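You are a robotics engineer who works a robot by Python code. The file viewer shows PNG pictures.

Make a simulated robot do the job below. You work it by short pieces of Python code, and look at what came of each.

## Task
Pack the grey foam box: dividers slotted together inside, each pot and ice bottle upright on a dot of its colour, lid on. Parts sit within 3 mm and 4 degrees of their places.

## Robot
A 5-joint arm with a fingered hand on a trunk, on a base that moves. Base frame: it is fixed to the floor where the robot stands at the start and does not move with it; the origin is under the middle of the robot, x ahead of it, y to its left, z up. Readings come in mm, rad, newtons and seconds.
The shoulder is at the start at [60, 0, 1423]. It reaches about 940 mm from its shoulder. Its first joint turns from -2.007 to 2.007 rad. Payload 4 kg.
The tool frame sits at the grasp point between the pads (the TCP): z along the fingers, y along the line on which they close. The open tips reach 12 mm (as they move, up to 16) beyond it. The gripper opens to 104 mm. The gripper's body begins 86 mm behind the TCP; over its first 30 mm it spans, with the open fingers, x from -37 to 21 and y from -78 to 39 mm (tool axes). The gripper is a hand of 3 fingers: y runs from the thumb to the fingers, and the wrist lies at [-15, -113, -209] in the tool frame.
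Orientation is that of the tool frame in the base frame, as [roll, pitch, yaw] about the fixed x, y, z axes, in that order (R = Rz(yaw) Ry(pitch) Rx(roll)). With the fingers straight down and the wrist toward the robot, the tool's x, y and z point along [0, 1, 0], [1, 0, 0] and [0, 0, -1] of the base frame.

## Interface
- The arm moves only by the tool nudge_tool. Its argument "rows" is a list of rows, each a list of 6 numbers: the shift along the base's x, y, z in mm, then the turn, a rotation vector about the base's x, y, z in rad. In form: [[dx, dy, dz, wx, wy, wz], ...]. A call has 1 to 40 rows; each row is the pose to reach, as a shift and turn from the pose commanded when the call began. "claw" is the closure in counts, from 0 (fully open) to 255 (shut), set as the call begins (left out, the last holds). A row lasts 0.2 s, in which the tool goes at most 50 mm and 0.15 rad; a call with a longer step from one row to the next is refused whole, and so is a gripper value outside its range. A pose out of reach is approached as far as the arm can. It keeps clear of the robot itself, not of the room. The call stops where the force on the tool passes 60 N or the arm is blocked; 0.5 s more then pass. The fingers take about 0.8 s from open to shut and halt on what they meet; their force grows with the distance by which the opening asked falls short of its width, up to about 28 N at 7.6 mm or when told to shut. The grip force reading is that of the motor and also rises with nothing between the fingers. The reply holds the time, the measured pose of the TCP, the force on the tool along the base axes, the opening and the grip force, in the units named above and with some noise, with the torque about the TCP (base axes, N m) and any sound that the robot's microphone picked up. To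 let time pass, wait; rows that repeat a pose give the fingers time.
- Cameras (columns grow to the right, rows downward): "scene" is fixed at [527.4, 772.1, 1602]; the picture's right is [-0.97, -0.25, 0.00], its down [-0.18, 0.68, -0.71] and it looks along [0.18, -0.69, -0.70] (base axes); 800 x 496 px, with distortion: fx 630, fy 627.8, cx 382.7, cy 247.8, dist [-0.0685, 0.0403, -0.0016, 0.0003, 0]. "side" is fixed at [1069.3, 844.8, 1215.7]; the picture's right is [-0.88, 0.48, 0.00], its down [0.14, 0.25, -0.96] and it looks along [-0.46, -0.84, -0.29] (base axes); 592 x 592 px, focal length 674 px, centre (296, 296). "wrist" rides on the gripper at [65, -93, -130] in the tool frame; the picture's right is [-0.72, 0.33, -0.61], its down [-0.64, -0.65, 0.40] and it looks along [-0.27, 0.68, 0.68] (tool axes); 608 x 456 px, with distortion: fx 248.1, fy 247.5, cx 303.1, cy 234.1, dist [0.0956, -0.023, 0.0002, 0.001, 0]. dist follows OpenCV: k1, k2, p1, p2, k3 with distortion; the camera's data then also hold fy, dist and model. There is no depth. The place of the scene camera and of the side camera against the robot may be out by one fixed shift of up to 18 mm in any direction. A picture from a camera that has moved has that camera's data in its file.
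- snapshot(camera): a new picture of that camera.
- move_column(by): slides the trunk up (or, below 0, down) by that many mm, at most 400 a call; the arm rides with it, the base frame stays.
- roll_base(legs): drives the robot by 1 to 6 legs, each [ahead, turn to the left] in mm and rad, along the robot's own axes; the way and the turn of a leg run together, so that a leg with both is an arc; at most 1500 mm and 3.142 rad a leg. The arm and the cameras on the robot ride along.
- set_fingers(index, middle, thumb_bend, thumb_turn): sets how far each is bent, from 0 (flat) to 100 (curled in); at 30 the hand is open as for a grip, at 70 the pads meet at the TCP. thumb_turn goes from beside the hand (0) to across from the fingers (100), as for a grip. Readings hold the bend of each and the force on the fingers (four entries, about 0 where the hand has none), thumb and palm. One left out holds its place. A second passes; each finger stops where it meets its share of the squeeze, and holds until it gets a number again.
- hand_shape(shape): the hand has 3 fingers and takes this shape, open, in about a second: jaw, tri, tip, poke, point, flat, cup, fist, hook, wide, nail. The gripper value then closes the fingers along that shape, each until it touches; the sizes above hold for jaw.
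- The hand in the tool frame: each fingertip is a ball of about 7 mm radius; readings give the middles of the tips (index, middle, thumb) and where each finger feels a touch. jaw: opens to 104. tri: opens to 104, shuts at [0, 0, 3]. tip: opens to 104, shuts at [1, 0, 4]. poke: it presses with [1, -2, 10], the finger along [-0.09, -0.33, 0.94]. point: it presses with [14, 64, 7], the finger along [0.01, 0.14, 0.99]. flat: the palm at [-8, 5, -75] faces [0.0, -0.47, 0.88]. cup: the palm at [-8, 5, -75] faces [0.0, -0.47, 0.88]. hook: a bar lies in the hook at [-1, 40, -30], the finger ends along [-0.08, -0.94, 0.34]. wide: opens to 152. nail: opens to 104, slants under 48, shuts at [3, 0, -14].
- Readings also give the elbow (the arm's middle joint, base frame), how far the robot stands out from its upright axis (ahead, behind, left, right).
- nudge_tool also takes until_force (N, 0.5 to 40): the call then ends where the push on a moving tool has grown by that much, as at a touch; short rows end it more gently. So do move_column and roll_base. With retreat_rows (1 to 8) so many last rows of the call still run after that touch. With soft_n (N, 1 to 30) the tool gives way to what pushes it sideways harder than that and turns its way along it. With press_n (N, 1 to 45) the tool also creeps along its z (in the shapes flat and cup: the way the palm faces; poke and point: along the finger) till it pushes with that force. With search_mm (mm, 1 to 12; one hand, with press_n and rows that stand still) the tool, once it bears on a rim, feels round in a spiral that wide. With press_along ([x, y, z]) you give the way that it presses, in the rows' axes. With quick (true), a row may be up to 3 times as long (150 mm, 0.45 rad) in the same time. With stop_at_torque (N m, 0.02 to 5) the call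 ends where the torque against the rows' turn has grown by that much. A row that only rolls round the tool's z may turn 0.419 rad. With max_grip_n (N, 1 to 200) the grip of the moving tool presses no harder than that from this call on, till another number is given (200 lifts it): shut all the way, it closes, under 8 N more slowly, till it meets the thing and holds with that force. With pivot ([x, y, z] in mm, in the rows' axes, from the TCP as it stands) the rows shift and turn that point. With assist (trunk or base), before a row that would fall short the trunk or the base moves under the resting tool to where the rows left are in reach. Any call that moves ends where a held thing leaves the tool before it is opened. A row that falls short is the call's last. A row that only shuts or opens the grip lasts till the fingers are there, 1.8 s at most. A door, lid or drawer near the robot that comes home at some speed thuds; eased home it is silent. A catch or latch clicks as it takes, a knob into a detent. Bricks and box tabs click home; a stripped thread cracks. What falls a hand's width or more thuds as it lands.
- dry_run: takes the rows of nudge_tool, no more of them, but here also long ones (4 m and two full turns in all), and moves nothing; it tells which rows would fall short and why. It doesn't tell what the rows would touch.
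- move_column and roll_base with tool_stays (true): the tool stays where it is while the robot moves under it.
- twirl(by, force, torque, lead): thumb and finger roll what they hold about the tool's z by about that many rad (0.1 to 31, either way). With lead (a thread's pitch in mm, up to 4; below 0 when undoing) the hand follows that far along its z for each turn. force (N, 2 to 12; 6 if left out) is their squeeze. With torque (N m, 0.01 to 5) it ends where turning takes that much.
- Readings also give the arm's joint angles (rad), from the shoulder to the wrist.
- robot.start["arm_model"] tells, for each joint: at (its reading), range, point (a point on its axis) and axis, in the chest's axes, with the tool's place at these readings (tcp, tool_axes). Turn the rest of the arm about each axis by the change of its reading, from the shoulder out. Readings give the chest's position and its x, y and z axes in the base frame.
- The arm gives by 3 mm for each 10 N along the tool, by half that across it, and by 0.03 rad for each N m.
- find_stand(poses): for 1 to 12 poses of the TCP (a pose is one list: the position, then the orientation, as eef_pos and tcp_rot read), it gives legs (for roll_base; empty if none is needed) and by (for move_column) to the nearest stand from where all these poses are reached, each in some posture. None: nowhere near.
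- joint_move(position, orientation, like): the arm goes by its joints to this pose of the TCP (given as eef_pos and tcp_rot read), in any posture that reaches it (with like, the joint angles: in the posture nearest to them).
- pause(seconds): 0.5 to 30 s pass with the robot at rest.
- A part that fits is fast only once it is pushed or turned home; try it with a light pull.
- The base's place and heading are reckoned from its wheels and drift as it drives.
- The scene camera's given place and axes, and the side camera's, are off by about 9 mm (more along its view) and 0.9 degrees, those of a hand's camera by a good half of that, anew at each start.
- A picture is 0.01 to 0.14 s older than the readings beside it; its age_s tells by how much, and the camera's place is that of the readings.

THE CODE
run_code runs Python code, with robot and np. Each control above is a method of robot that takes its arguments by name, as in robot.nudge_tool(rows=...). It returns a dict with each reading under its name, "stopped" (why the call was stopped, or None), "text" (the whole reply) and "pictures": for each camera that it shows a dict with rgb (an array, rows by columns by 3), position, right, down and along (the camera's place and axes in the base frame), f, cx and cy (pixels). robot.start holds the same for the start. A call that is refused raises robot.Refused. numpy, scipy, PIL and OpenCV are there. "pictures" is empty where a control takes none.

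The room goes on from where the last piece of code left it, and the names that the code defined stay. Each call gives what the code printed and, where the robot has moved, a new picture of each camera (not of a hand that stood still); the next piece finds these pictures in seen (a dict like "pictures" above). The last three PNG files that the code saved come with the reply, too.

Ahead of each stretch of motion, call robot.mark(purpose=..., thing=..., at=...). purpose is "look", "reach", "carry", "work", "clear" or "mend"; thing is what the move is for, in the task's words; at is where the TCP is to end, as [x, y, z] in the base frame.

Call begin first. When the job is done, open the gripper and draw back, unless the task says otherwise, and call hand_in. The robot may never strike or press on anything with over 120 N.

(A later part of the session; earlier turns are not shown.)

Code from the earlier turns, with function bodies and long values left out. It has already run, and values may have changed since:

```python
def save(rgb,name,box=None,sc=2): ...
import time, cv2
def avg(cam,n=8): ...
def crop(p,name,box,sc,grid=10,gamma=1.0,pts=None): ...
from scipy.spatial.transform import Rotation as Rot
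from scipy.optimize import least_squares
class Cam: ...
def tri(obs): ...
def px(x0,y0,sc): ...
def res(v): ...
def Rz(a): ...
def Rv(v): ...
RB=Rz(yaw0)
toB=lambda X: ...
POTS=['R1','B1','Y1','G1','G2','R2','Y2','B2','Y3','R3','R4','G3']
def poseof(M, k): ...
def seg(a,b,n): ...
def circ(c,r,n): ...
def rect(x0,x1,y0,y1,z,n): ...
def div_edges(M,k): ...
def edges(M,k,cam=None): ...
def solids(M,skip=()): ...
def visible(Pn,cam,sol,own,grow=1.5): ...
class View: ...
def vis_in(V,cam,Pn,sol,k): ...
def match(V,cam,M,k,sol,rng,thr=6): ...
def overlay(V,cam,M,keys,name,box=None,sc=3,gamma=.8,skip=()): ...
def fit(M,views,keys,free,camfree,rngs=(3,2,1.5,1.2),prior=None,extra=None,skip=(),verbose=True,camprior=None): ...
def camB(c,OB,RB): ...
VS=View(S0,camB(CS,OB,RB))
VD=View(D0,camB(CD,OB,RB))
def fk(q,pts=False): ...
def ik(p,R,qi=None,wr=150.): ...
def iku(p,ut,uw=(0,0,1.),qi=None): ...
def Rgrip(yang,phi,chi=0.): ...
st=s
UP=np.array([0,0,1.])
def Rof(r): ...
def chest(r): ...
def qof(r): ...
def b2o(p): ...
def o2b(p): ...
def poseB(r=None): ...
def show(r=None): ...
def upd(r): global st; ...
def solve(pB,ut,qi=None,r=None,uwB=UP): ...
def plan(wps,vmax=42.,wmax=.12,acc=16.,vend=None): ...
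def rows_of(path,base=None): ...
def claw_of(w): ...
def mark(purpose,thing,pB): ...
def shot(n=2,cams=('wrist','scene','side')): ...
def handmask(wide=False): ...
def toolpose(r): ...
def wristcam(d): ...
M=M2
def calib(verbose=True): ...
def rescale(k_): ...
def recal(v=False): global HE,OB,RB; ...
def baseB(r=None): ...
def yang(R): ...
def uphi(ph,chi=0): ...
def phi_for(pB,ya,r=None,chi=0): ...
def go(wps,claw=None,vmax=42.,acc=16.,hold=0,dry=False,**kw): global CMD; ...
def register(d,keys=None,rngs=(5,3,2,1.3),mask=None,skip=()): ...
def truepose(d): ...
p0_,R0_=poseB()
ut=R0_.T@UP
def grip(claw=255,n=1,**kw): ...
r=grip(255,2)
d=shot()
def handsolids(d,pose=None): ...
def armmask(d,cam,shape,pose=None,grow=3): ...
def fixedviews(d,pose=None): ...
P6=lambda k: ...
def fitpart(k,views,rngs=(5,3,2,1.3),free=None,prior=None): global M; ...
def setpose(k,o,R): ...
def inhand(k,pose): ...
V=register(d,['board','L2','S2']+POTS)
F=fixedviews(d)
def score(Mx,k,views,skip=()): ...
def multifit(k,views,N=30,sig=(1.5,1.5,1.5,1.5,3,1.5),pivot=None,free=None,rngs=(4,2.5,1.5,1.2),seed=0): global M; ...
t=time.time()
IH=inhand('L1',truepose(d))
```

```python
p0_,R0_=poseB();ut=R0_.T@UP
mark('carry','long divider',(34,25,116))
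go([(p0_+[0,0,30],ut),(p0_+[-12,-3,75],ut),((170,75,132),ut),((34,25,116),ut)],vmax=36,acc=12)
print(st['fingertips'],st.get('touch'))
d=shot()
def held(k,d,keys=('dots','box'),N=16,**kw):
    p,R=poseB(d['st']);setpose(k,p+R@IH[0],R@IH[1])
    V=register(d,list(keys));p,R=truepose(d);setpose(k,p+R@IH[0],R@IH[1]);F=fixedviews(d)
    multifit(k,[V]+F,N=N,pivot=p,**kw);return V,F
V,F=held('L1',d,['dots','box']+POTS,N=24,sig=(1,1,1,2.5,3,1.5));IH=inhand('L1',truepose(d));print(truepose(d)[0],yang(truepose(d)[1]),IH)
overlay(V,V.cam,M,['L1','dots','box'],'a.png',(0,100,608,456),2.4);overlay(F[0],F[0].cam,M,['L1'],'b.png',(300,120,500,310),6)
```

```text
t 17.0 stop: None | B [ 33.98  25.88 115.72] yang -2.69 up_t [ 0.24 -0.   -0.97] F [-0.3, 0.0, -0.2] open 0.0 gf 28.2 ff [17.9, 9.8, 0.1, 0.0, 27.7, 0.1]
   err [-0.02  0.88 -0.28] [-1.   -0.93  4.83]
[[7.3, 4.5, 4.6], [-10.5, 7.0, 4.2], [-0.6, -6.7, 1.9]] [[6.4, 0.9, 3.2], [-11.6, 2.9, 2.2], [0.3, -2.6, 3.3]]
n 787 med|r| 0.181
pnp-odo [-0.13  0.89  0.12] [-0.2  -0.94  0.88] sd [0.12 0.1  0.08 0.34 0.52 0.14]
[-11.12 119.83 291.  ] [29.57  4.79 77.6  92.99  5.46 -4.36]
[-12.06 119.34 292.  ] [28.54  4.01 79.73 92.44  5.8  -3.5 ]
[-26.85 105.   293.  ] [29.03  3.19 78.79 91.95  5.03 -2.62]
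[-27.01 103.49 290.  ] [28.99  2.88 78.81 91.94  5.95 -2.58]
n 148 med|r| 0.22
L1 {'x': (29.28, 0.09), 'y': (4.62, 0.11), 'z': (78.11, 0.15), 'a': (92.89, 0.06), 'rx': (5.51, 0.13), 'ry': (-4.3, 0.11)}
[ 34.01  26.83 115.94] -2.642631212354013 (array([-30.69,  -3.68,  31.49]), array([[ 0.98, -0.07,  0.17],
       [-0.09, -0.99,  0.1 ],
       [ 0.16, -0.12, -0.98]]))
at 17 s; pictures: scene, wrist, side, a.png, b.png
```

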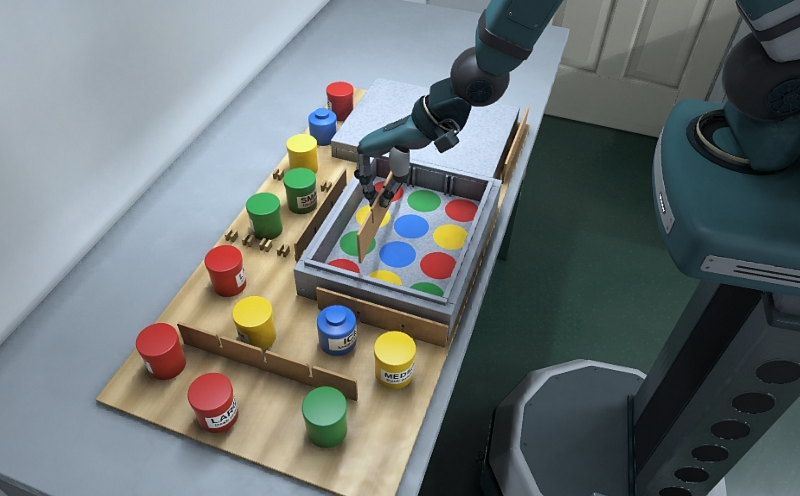

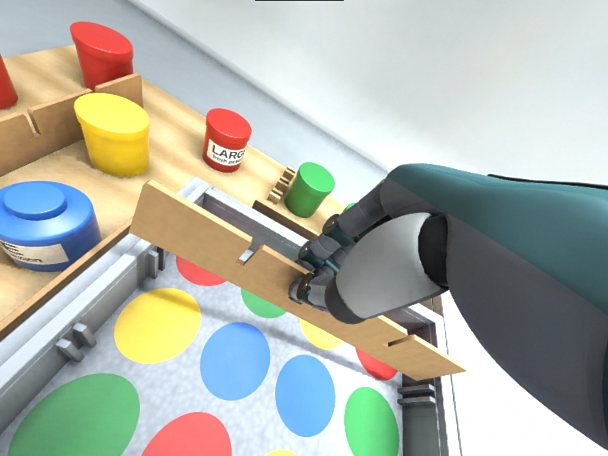

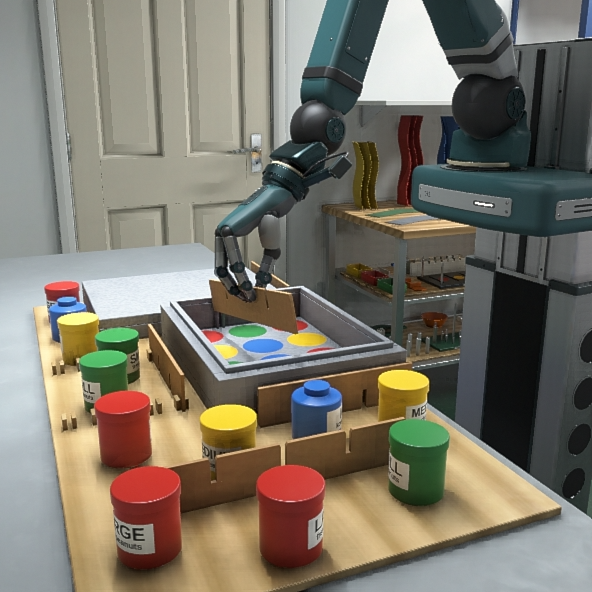

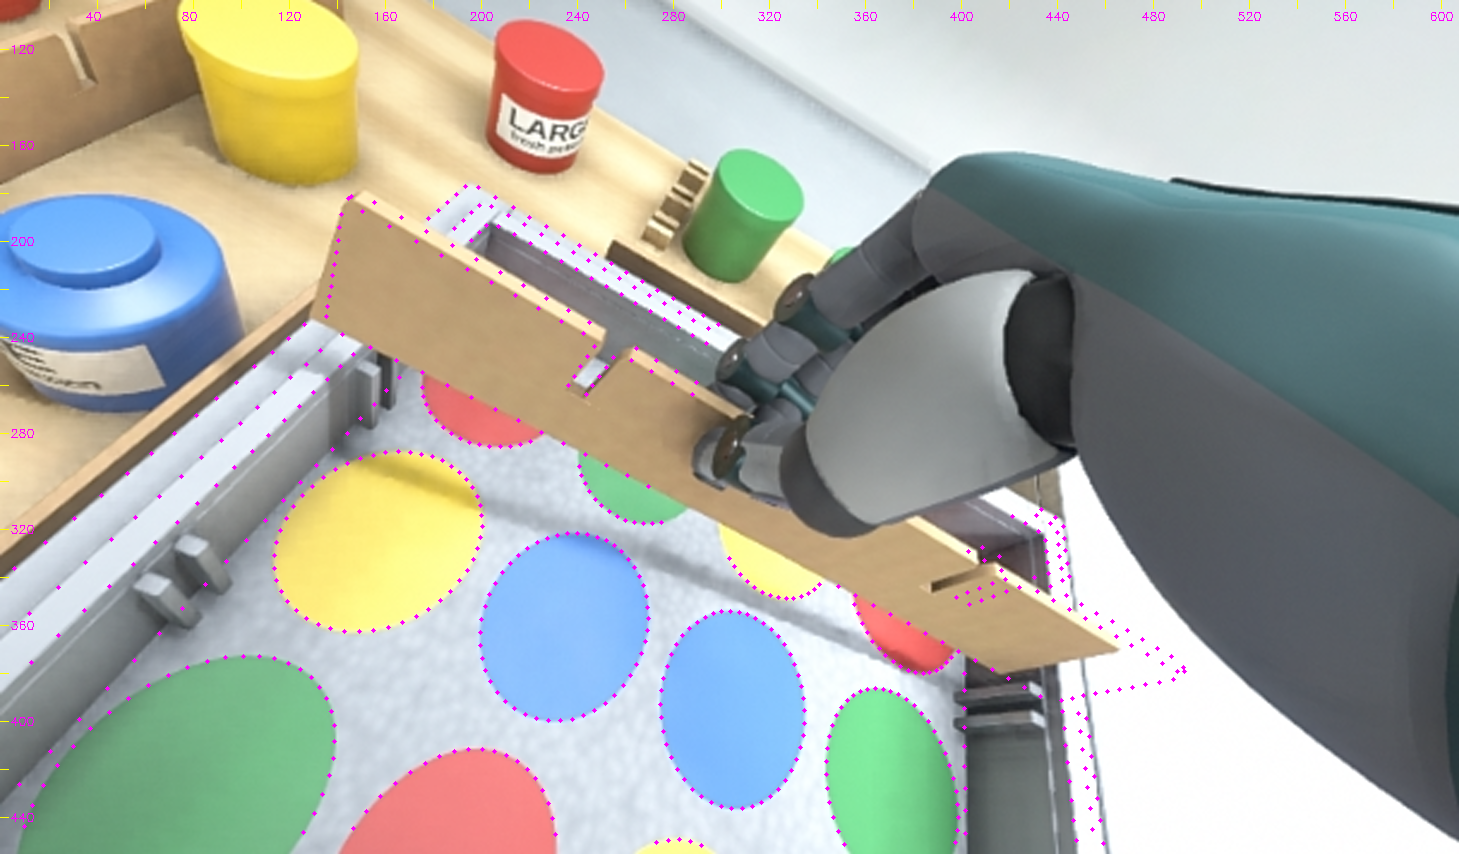

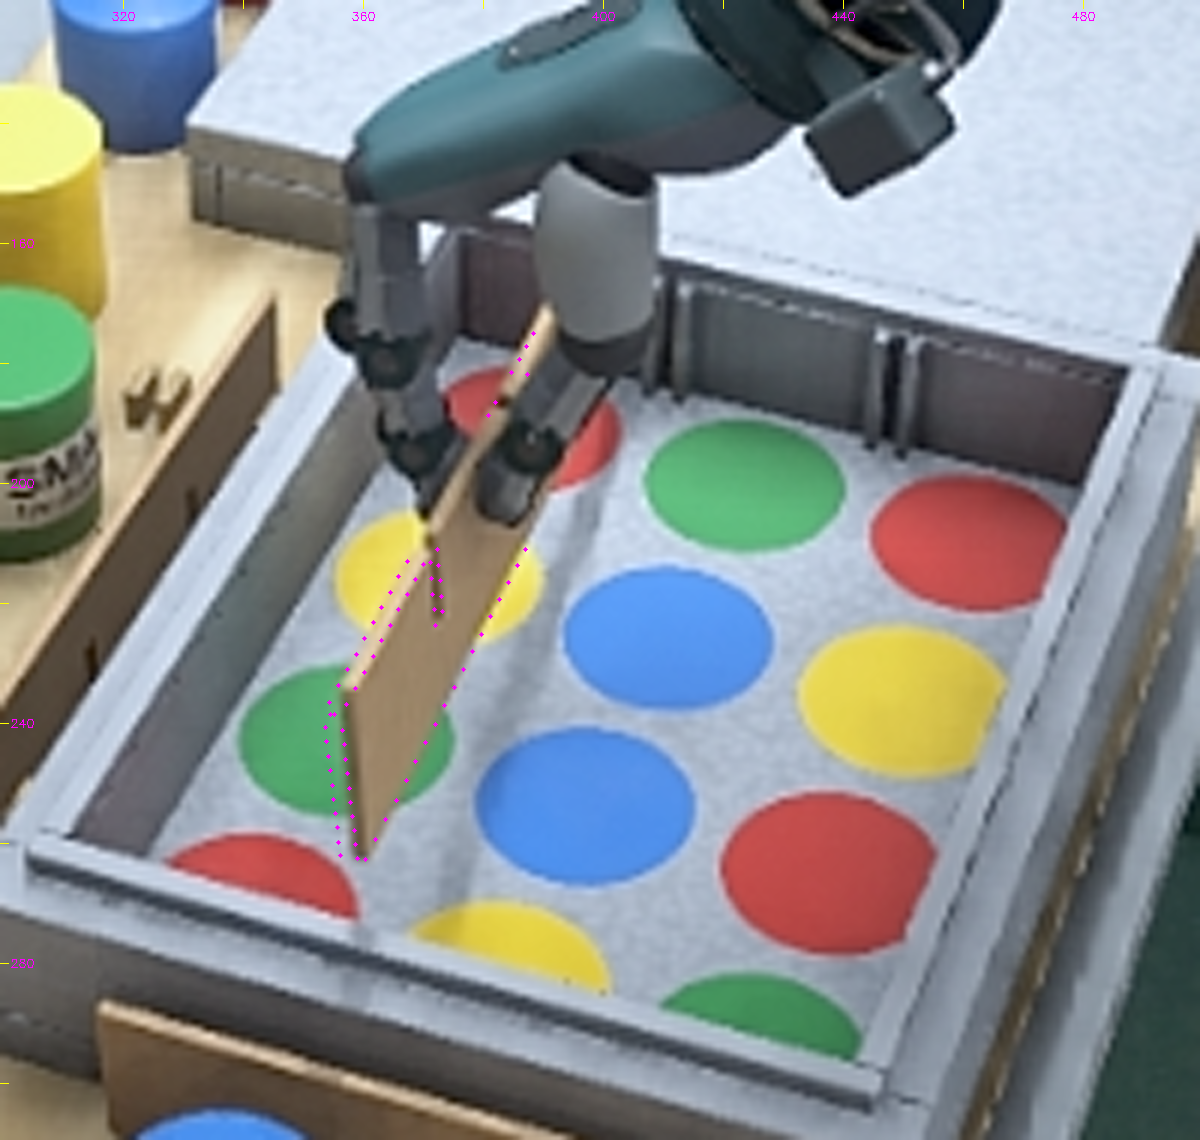

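```python
q1=VS.cam.onz(np.array([299.3,178.5]),M['hp']);q2=VS.cam.onz(np.array([263.,204.]),M['hp']);print(q1,q2,[M[k] for k in('G1_x','G1_y','G2_x','G2_y')])
M['G1_x'],M['G1_y']=q1[:2];M['G2_x'],M['G2_y']=q2[:2]
M,_=fit(M,[V]+F,['G1','G2','R2','Y1'],[k+c for k in('G1','G2','R2','Y1') for c in('_x','_y','_z')],[],rngs=(4,2,1.2),skip=('L1',));print({k:np.array([M[k+c] for c in('_x','_y','_z')]) for k in('G1','G2','R2','Y1')})
for k in POTS: M[k+'_z']=0.
def cornerfit(k,obs):
    "obs: (cam, local point, uv)"
    global M
    def f(x):
        m=dict(M);m.update(zip(P6(k),x*[1,1,1,.01,.01,.01]));o,R=poseof(m,k);return np.concatenate([c.proj(o+R@np.array(P_))-uv for c,P_,uv in obs])
    o=least_squares(f,np.array([M[f_] for f_ in P6(k)])/[1,1,1,.01,.01,.01]);M.update(zip(P6(k),o.x*[1,1,1,.01,.01,.01]));print('corner res',o.fun)
w=px(0,100,2.4);L=M['LL']/2;h=M['dh'];g=px(300,120,6)
cornerfit('L1',[(V.cam,(L,2,h),w(346,205)),(V.cam,(L,2,0),w(311,317)),(V.cam,(-L,2,h),w(1118,651)),(V.cam,(-L,2,0),w(1000,672)),(F[0].cam,(L,0,h),g(345,688)),(F[0].cam,(L,0,0),g(362,858))])
multifit('L1',[V]+F,N=8,sig=(.7,.7,.7,.7,1.5,.7));IH=inhand('L1',truepose(d));print(IH)
overlay(V,V.cam,M,['L1'],'a.png',(100,150,500,420),3.5);overlay(F[1],F[1].cam,M,['L1','G1','G2'],'b.png',(60,250,320,420),5.5);overlay(F[0],F[0].cam,M,['L1','G1','G2'],'c.png',(230,140,430,290),7)
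```

```text
[199.11 -32.92  60.98] [225.8   45.85  60.98] [np.float64(230.12181052501057), np.float64(-26.51310900834168), np.float64(232.95215207172333), np.float64(45.10561751256246)]
n 787 med|r| 0.21
{'G1': array([200.46, -35.26,   0.09]), 'G2': array([228.15,  44.08,   0.1 ]), 'R2': array([225.86, 172.88,  -0.03]), 'Y1': array([ 240.35, -125.56,   -0.22])}
corner res [ 0.29 -1.18  0.25  1.09  0.85  0.32 -1.16 -0.46  1.1   0.76 -0.31  0.46]
[125.34 258.09 295.  ] [32.01  8.01 72.45 96.04  5.43 -9.67]
[125.34 258.09 295.  ] [32.01  8.01 72.45 96.04  5.43 -9.67]
[125.34 258.09 295.  ] [32.01  8.02 72.45 96.04  5.42 -9.67]
[125.34 258.09 295.  ] [32.01  8.02 72.45 96.04  5.42 -9.67]
n 284 med|r| 0.134
L1 {'x': (32.01, 0.06), 'y': (8.02, 0.06), 'z': (72.45, 0.06), 'a': (96.04, 0.03), 'rx': (5.43, 0.09), 'ry': (-9.67, 0.04)}
(array([-28.6 ,  -1.11,  37.82]), array([[ 0.99, -0.12,  0.08],
       [-0.13, -0.98,  0.12],
       [ 0.07, -0.13, -0.99]]))
at 17 s; pictures: a.png, b.png, c.png
```

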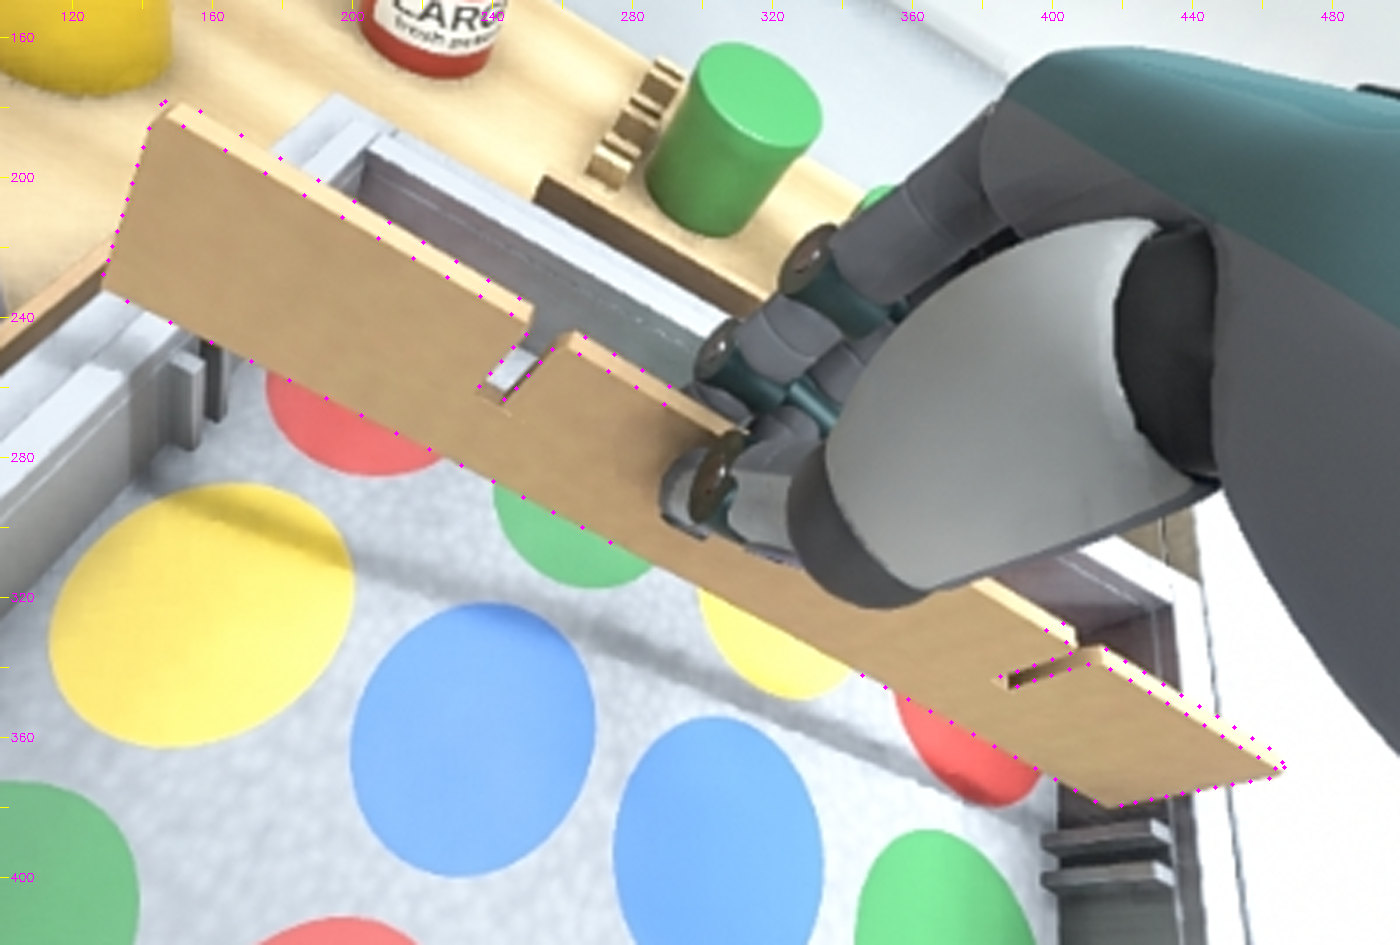

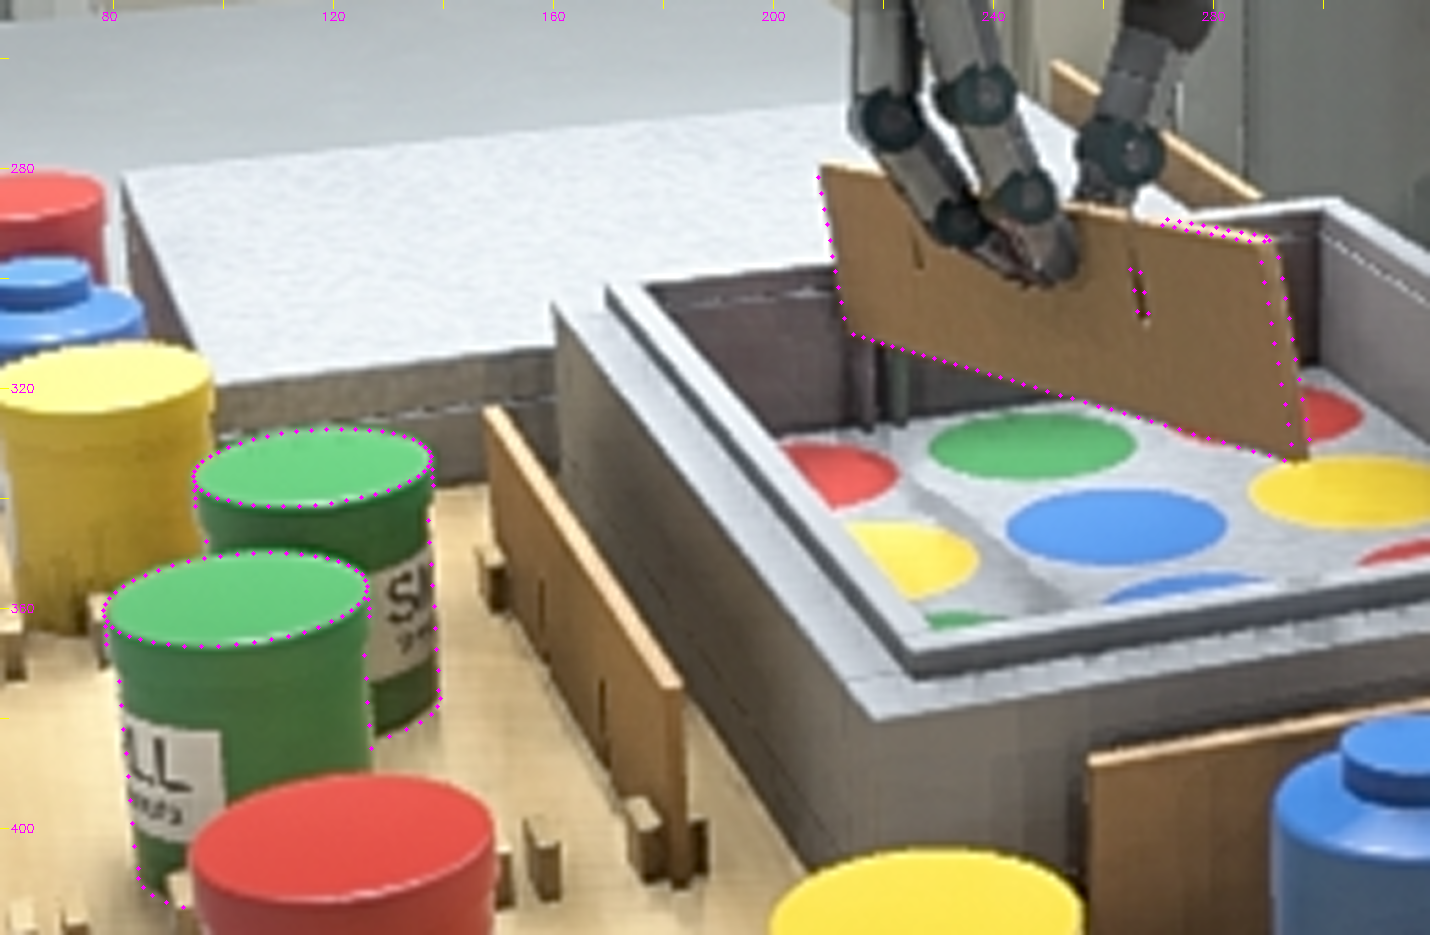

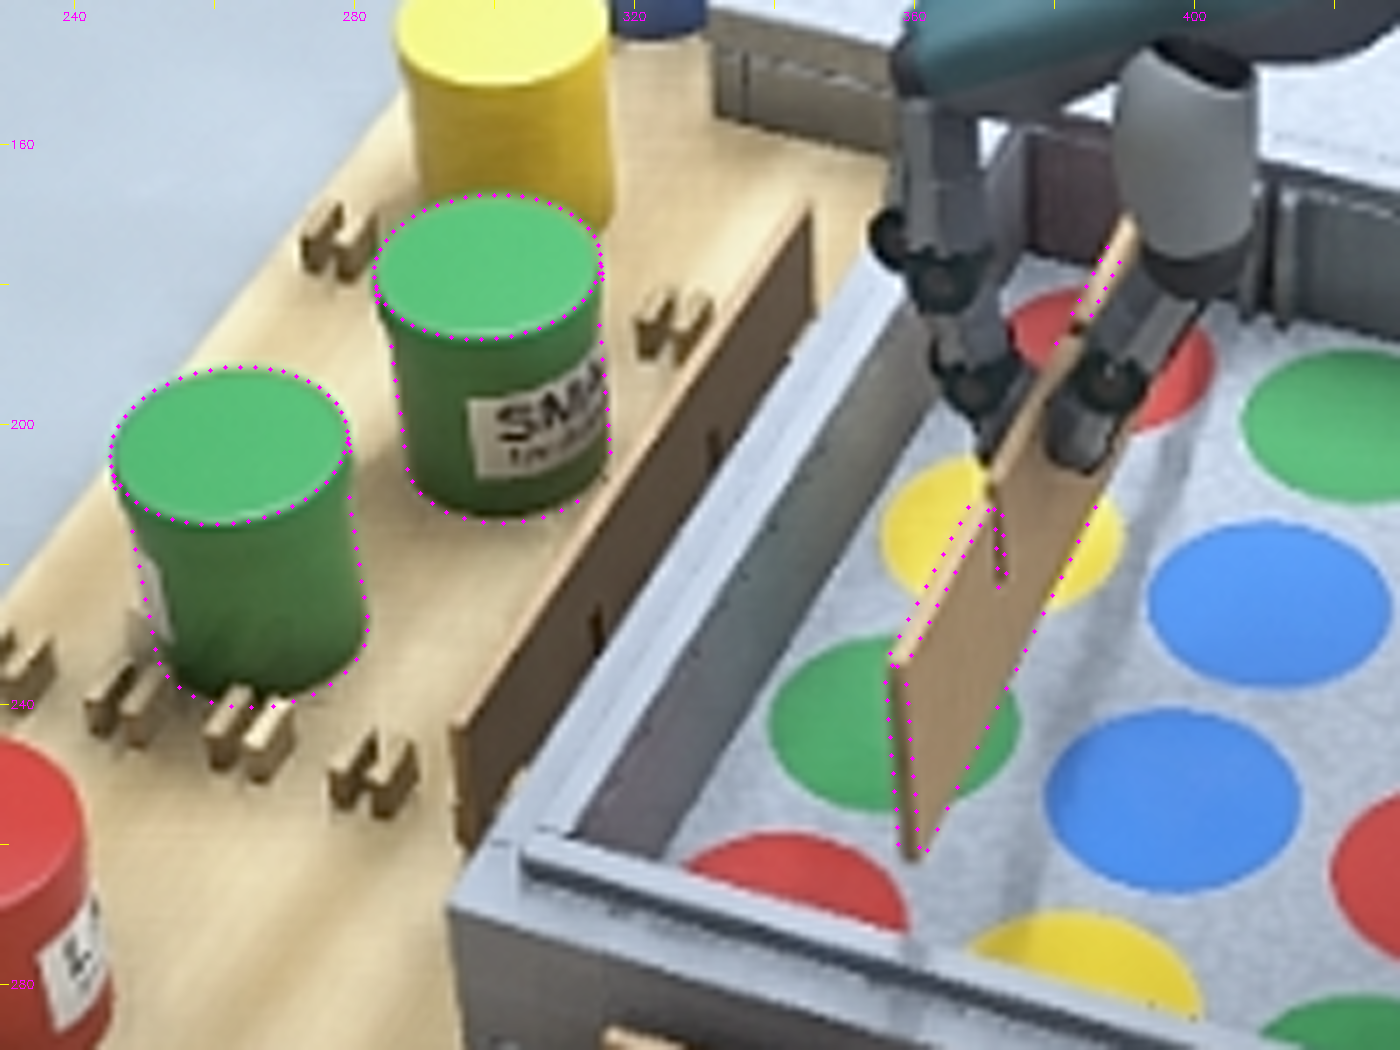

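```python
r=upd(robot.pause(seconds=1.5));print(r['fingertips'],r['torque'],r.get('mean force'))
d=shot();V,F=held('L1',d,['dots','box']+POTS,N=4,sig=(.5,.5,.5,.7,1,1));IH=inhand('L1',truepose(d))
def partpose(ut,tcp,IH_=None,r=None):
    a,b,q,e=solve(tcp,ut,r=r);Rb=RB.T@b;ih=IH_ or IH
    return np.array(tcp)+Rb@ih[0],np.degrees(Rot.from_matrix(Rb@ih[1]).as_euler('ZXY')),e
for X in(34,-34):
  for pit in(0,-3):
    for lean in(-5,0,5,10):
        Rp=Rv([np.radians(lean),0,0])@Rv([0,np.radians(pit),0]);ut=IH[1]@Rp.T@UP
        print(X,pit,lean,partpose(ut,(X,24,115))[1])
```

```text
t 18.5 stop: None | B [ 33.59  25.74 115.62] yang -2.69 up_t [ 0.24 -0.   -0.97] F [0.4, 0.0, -0.1] open 0.0 gf 28.3 ff [18.1, 9.4, 0.0, 0.0, 27.5, 0.1]
[[7.3, 4.5, 4.6], [-9.9, 6.9, 3.4], [0.3, -6.7, 2.2]] [-0.02, 0.01, 0.01] [-0.09, 0.07, -0.09]
n 820 med|r| 0.163
pnp-odo [0.15 0.88 0.28] [-0.36  0.39  1.09] sd [0.1  0.09 0.07 0.3  0.44 0.14]
[130.82 263.12 294.  ] [31.39  8.01 72.48 95.48  5.61 -9.62]
[130.82 263.12 294.  ] [31.39  8.01 72.48 95.48  5.61 -9.62]
[130.82 263.12 294.  ] [31.39  8.01 72.48 95.48  5.61 -9.62]
[130.82 263.12 294.  ] [31.39  8.01 72.48 95.48  5.61 -9.62]
n 286 med|r| 0.131
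L1 {'x': (31.39, 0.06), 'y': (8.01, 0.06), 'z': (72.47, 0.06), 'a': (95.48, 0.03), 'rx': (5.62, 0.09), 'ry': (-9.62, 0.04)}
34 0 -5 [106.78  -5.     0.  ]
34 0 0 [106.91   0.    -0.  ]
34 0 5 [107.09   5.     0.  ]
34 0 10 [107.32  10.     0.  ]
34 -3 -5 [103.65  -5.    -3.  ]
34 -3 0 [103.51   0.    -3.  ]
34 -3 5 [103.33   5.    -3.  ]
34 -3 10 [103.1  10.   -3. ]
-34 0 -5 [109.23  -5.     0.  ]
-34 0 0 [109.36   0.     0.  ]
-34 0 5 [109.54   5.     0.  ]
-34 0 10 [109.77  10.     0.  ]
-34 -3 -5 [106.06  -5.    -3.  ]
-34 -3 0 [105.92   0.    -3.  ]
-34 -3 5 [105.74   5.    -3.  ]
-34 -3 10 [105.5  10.   -3. ]
at 18 s; pictures: scene, wrist, side
```

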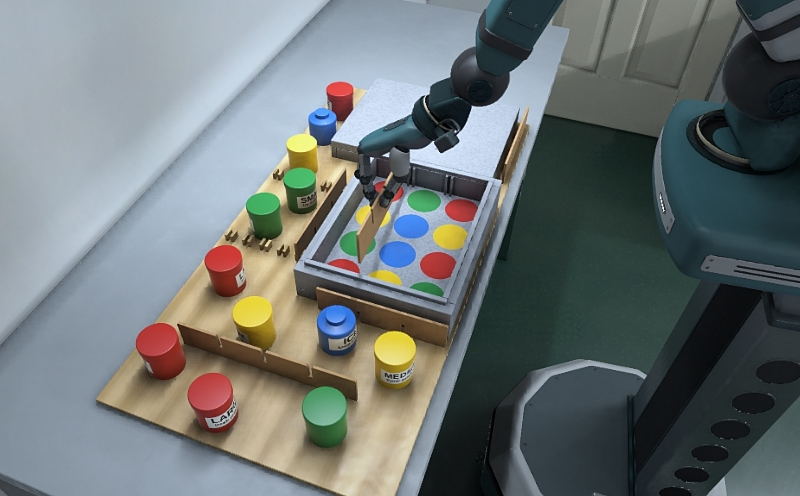

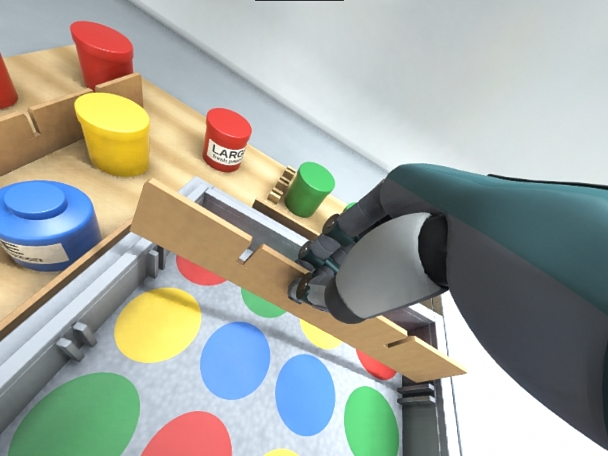

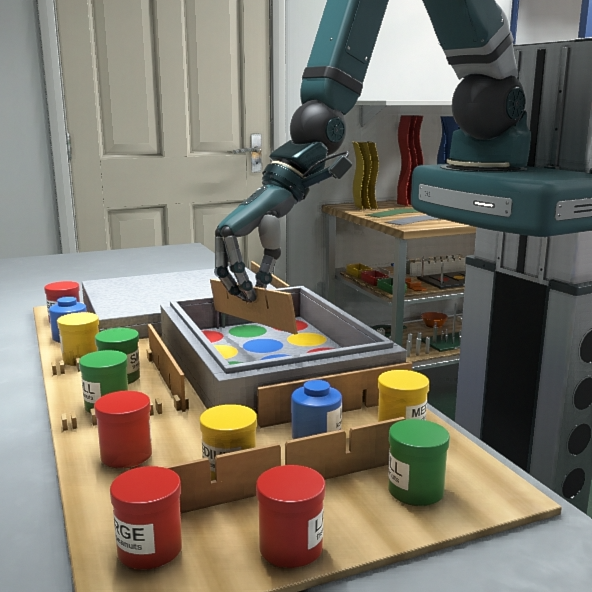

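```python
p0_,R0_=poseB();ut=R0_.T@UP
mark('mend','long divider',p0_+[0,-15,21])
go([(p0_+[0,-1,15],ut),(p0_+[0,-15,22],ut)],vmax=14,acc=8,hold=1,max_grip_n=10)
print(st['fingertips'])
d=shot();V,F=held('L1',d,['dots','box']+POTS,N=24,sig=(1,1,1,3.5,3,1.5));IH=inhand('L1',truepose(d));print(truepose(d)[0],IH)
def corners(k):
    o,R=poseof(M,k);L=(M['LL'] if k[0]=='L' else M['LS'])/2
    print('bottom',o-R[:,0]*L,o+R[:,0]*L,'top',o-R[:,0]*L+R[:,2]*M['dh'],o+R[:,0]*L+R[:,2]*M['dh'])
corners('L1');overlay(V,V.cam,M,['L1'],'a.png',(100,150,500,420),3.5)
```

```text
t 19.6 stop: None | B [ 31.84  10.75 138.22] yang -4.56 up_t [ 0.24 -0.   -0.97] F [-0.1, -0.2, 0.7] open 0.0 gf 9.8 ff [8.2, 2.1, 0.0, 0.0, 10.3, 0.0]
   err [-1.76  0.02  0.6 ] [ 3.18  1.69 -0.45]
[[6.7, 5.7, 5.9], [-11.3, 5.3, 3.2], [2.9, -9.4, 4.1]]
n 772 med|r| 0.165
pnp-odo [1.83 1.03 0.04] [-0.45 -1.14  0.29] sd [0.14 0.12 0.08 0.38 0.53 0.15]
[-16.02 121.23 305.  ] [ 28.26  -3.83  93.14  85.41   7.89 -10.39]
[-69.93  67.77 306.  ] [ 27.86  -3.86  93.75  86.79   7.72 -10.35]
[-73.78  50.42 276.  ] [ 33.52  -6.55  93.49  90.28   4.41 -10.65]
[-75.3  55.2 290. ] [34.35 -6.14 95.5  92.75  5.56 -7.47]
n 162 med|r| 0.315
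L1 {'x': (28.02, 0.14), 'y': (-3.94, 0.11), 'z': (93.28, 0.13), 'a': (85.26, 0.07), 'rx': (8.02, 0.21), 'ry': (-10.34, 0.07)}
[ 33.83  11.75 138.38] (array([-26.39,  -4.45,  39.98]), array([[ 1.  ,  0.04,  0.06],
       [ 0.03, -0.99,  0.13],
       [ 0.06, -0.13, -0.99]]))
bottom [  13.89 -133.88   69.69] [ 42.15 125.99 116.88] top [  19.68 -142.92  116.01] [ 47.94 116.95 163.2 ]
at 20 s; pictures: scene, wrist, side, a.png
```

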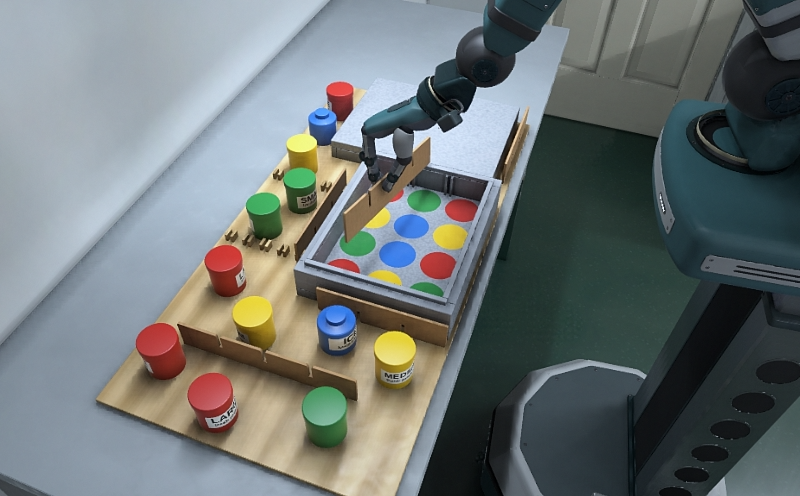

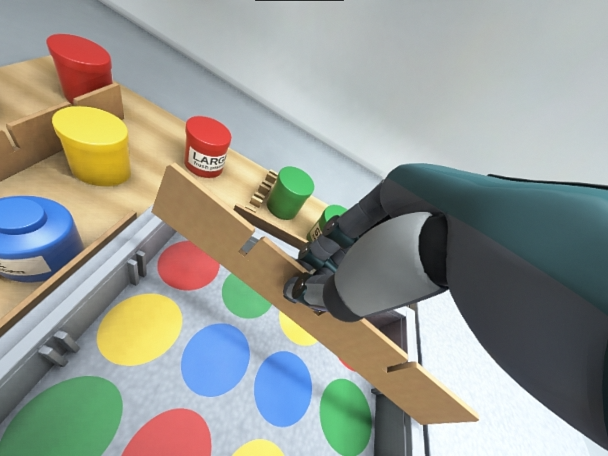

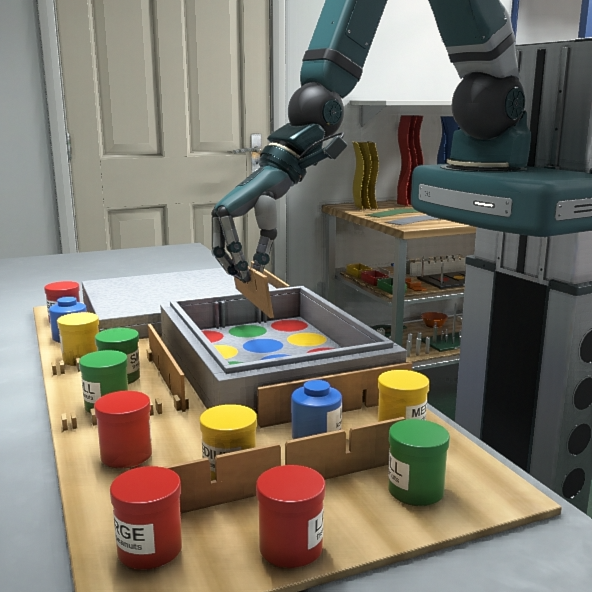

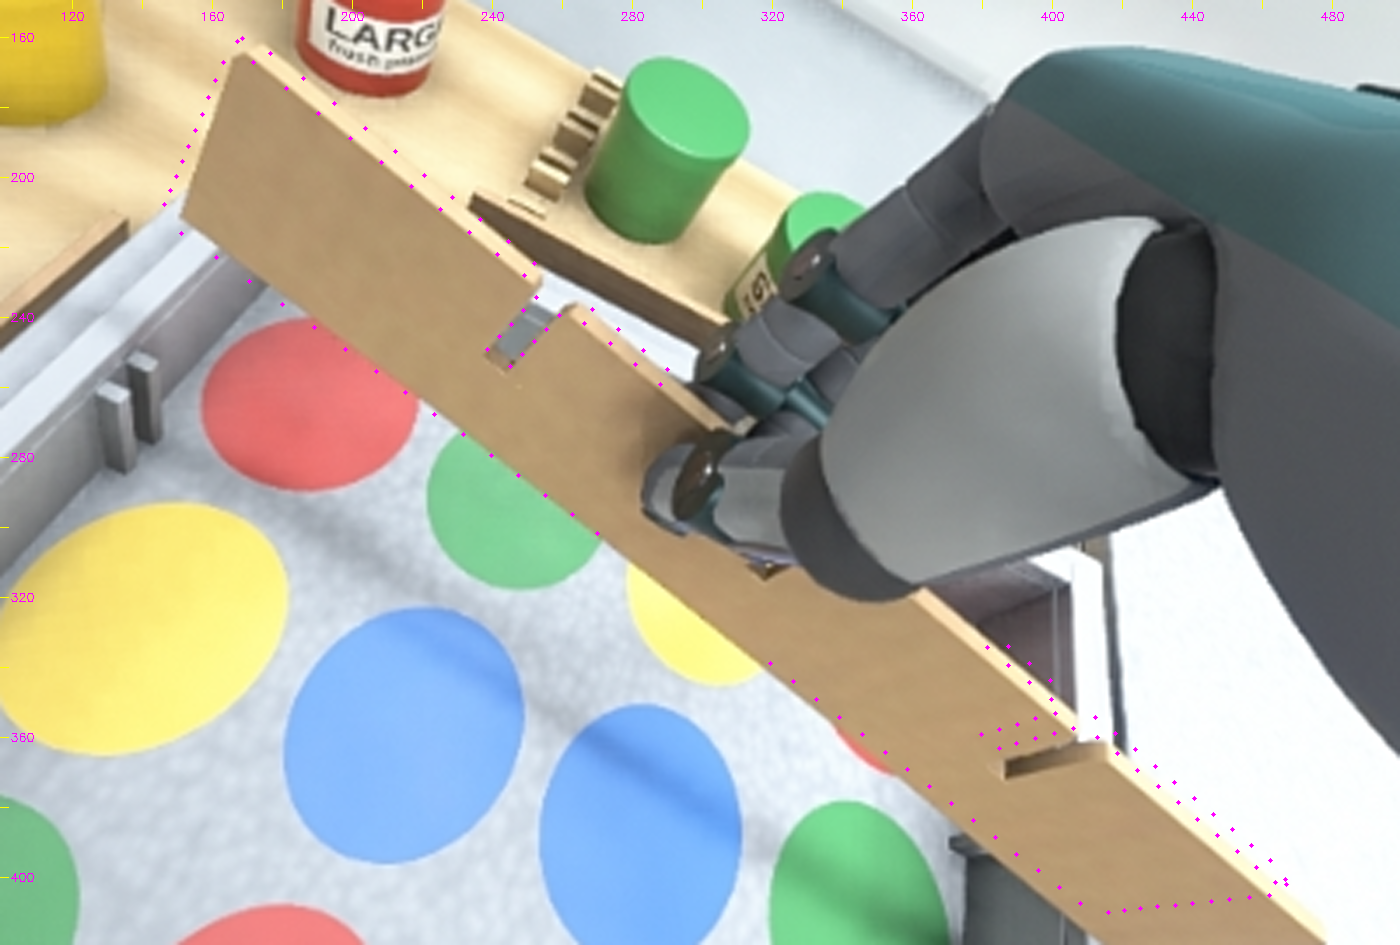

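```python
cornerfit('L1',[(V.cam,(L,2,h),np.array([166.5,165.5])),(V.cam,(L,2,0),np.array([151.3,211.5])),(V.cam,(-L,2,h),np.array([478.,420.5])),(V.cam,(-L,2,0),np.array([421.,424.5])),(F[0].cam,(L,0,h),np.array([343.5,212.])),(F[0].cam,(-L,0,h),np.array([430.,138.]))])
multifit('L1',[V]+F,N=10,sig=(.7,.7,.7,.7,1.5,.7));IH=inhand('L1',truepose(d));print(IH);corners('L1')
overlay(V,V.cam,M,['L1'],'a.png',(100,150,500,440),3.5);overlay(F[0],F[0].cam,M,['L1'],'c.png',(300,110,500,270),7)
```

```text
corner res [ 0.83 -1.07 -0.27  0.97  0.8   0.87 -1.68 -0.62  0.7   1.55 -0.97 -1.57]
[139.3 278.8 310. ] [25.41 -5.02 95.36 82.02  7.17 -8.  ]
[139.3 278.8 310. ] [25.41 -5.02 95.36 82.02  7.17 -8.  ]
[139.3 278.8 310. ] [25.41 -5.02 95.36 82.02  7.17 -8.  ]
[139.3 278.8 310. ] [25.41 -5.02 95.36 82.02  7.17 -8.  ]
n 297 med|r| 0.109
L1 {'x': (25.41, 0.05), 'y': (-5.01, 0.06), 'z': (95.36, 0.06), 'a': (82.03, 0.03), 'rx': (7.18, 0.09), 'ry': (-8.01, 0.04)}
(array([-27.13,  -6.97,  37.66]), array([[ 0.99,  0.09,  0.09],
       [ 0.08, -0.99,  0.11],
       [ 0.1 , -0.11, -0.99]]))
bottom [   4.86 -134.94   77.01] [ 45.96 124.92 113.71] top [   9.77 -142.31  123.72] [ 50.87 117.54 160.42]
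at 20 s; pictures: a.png, c.png
```

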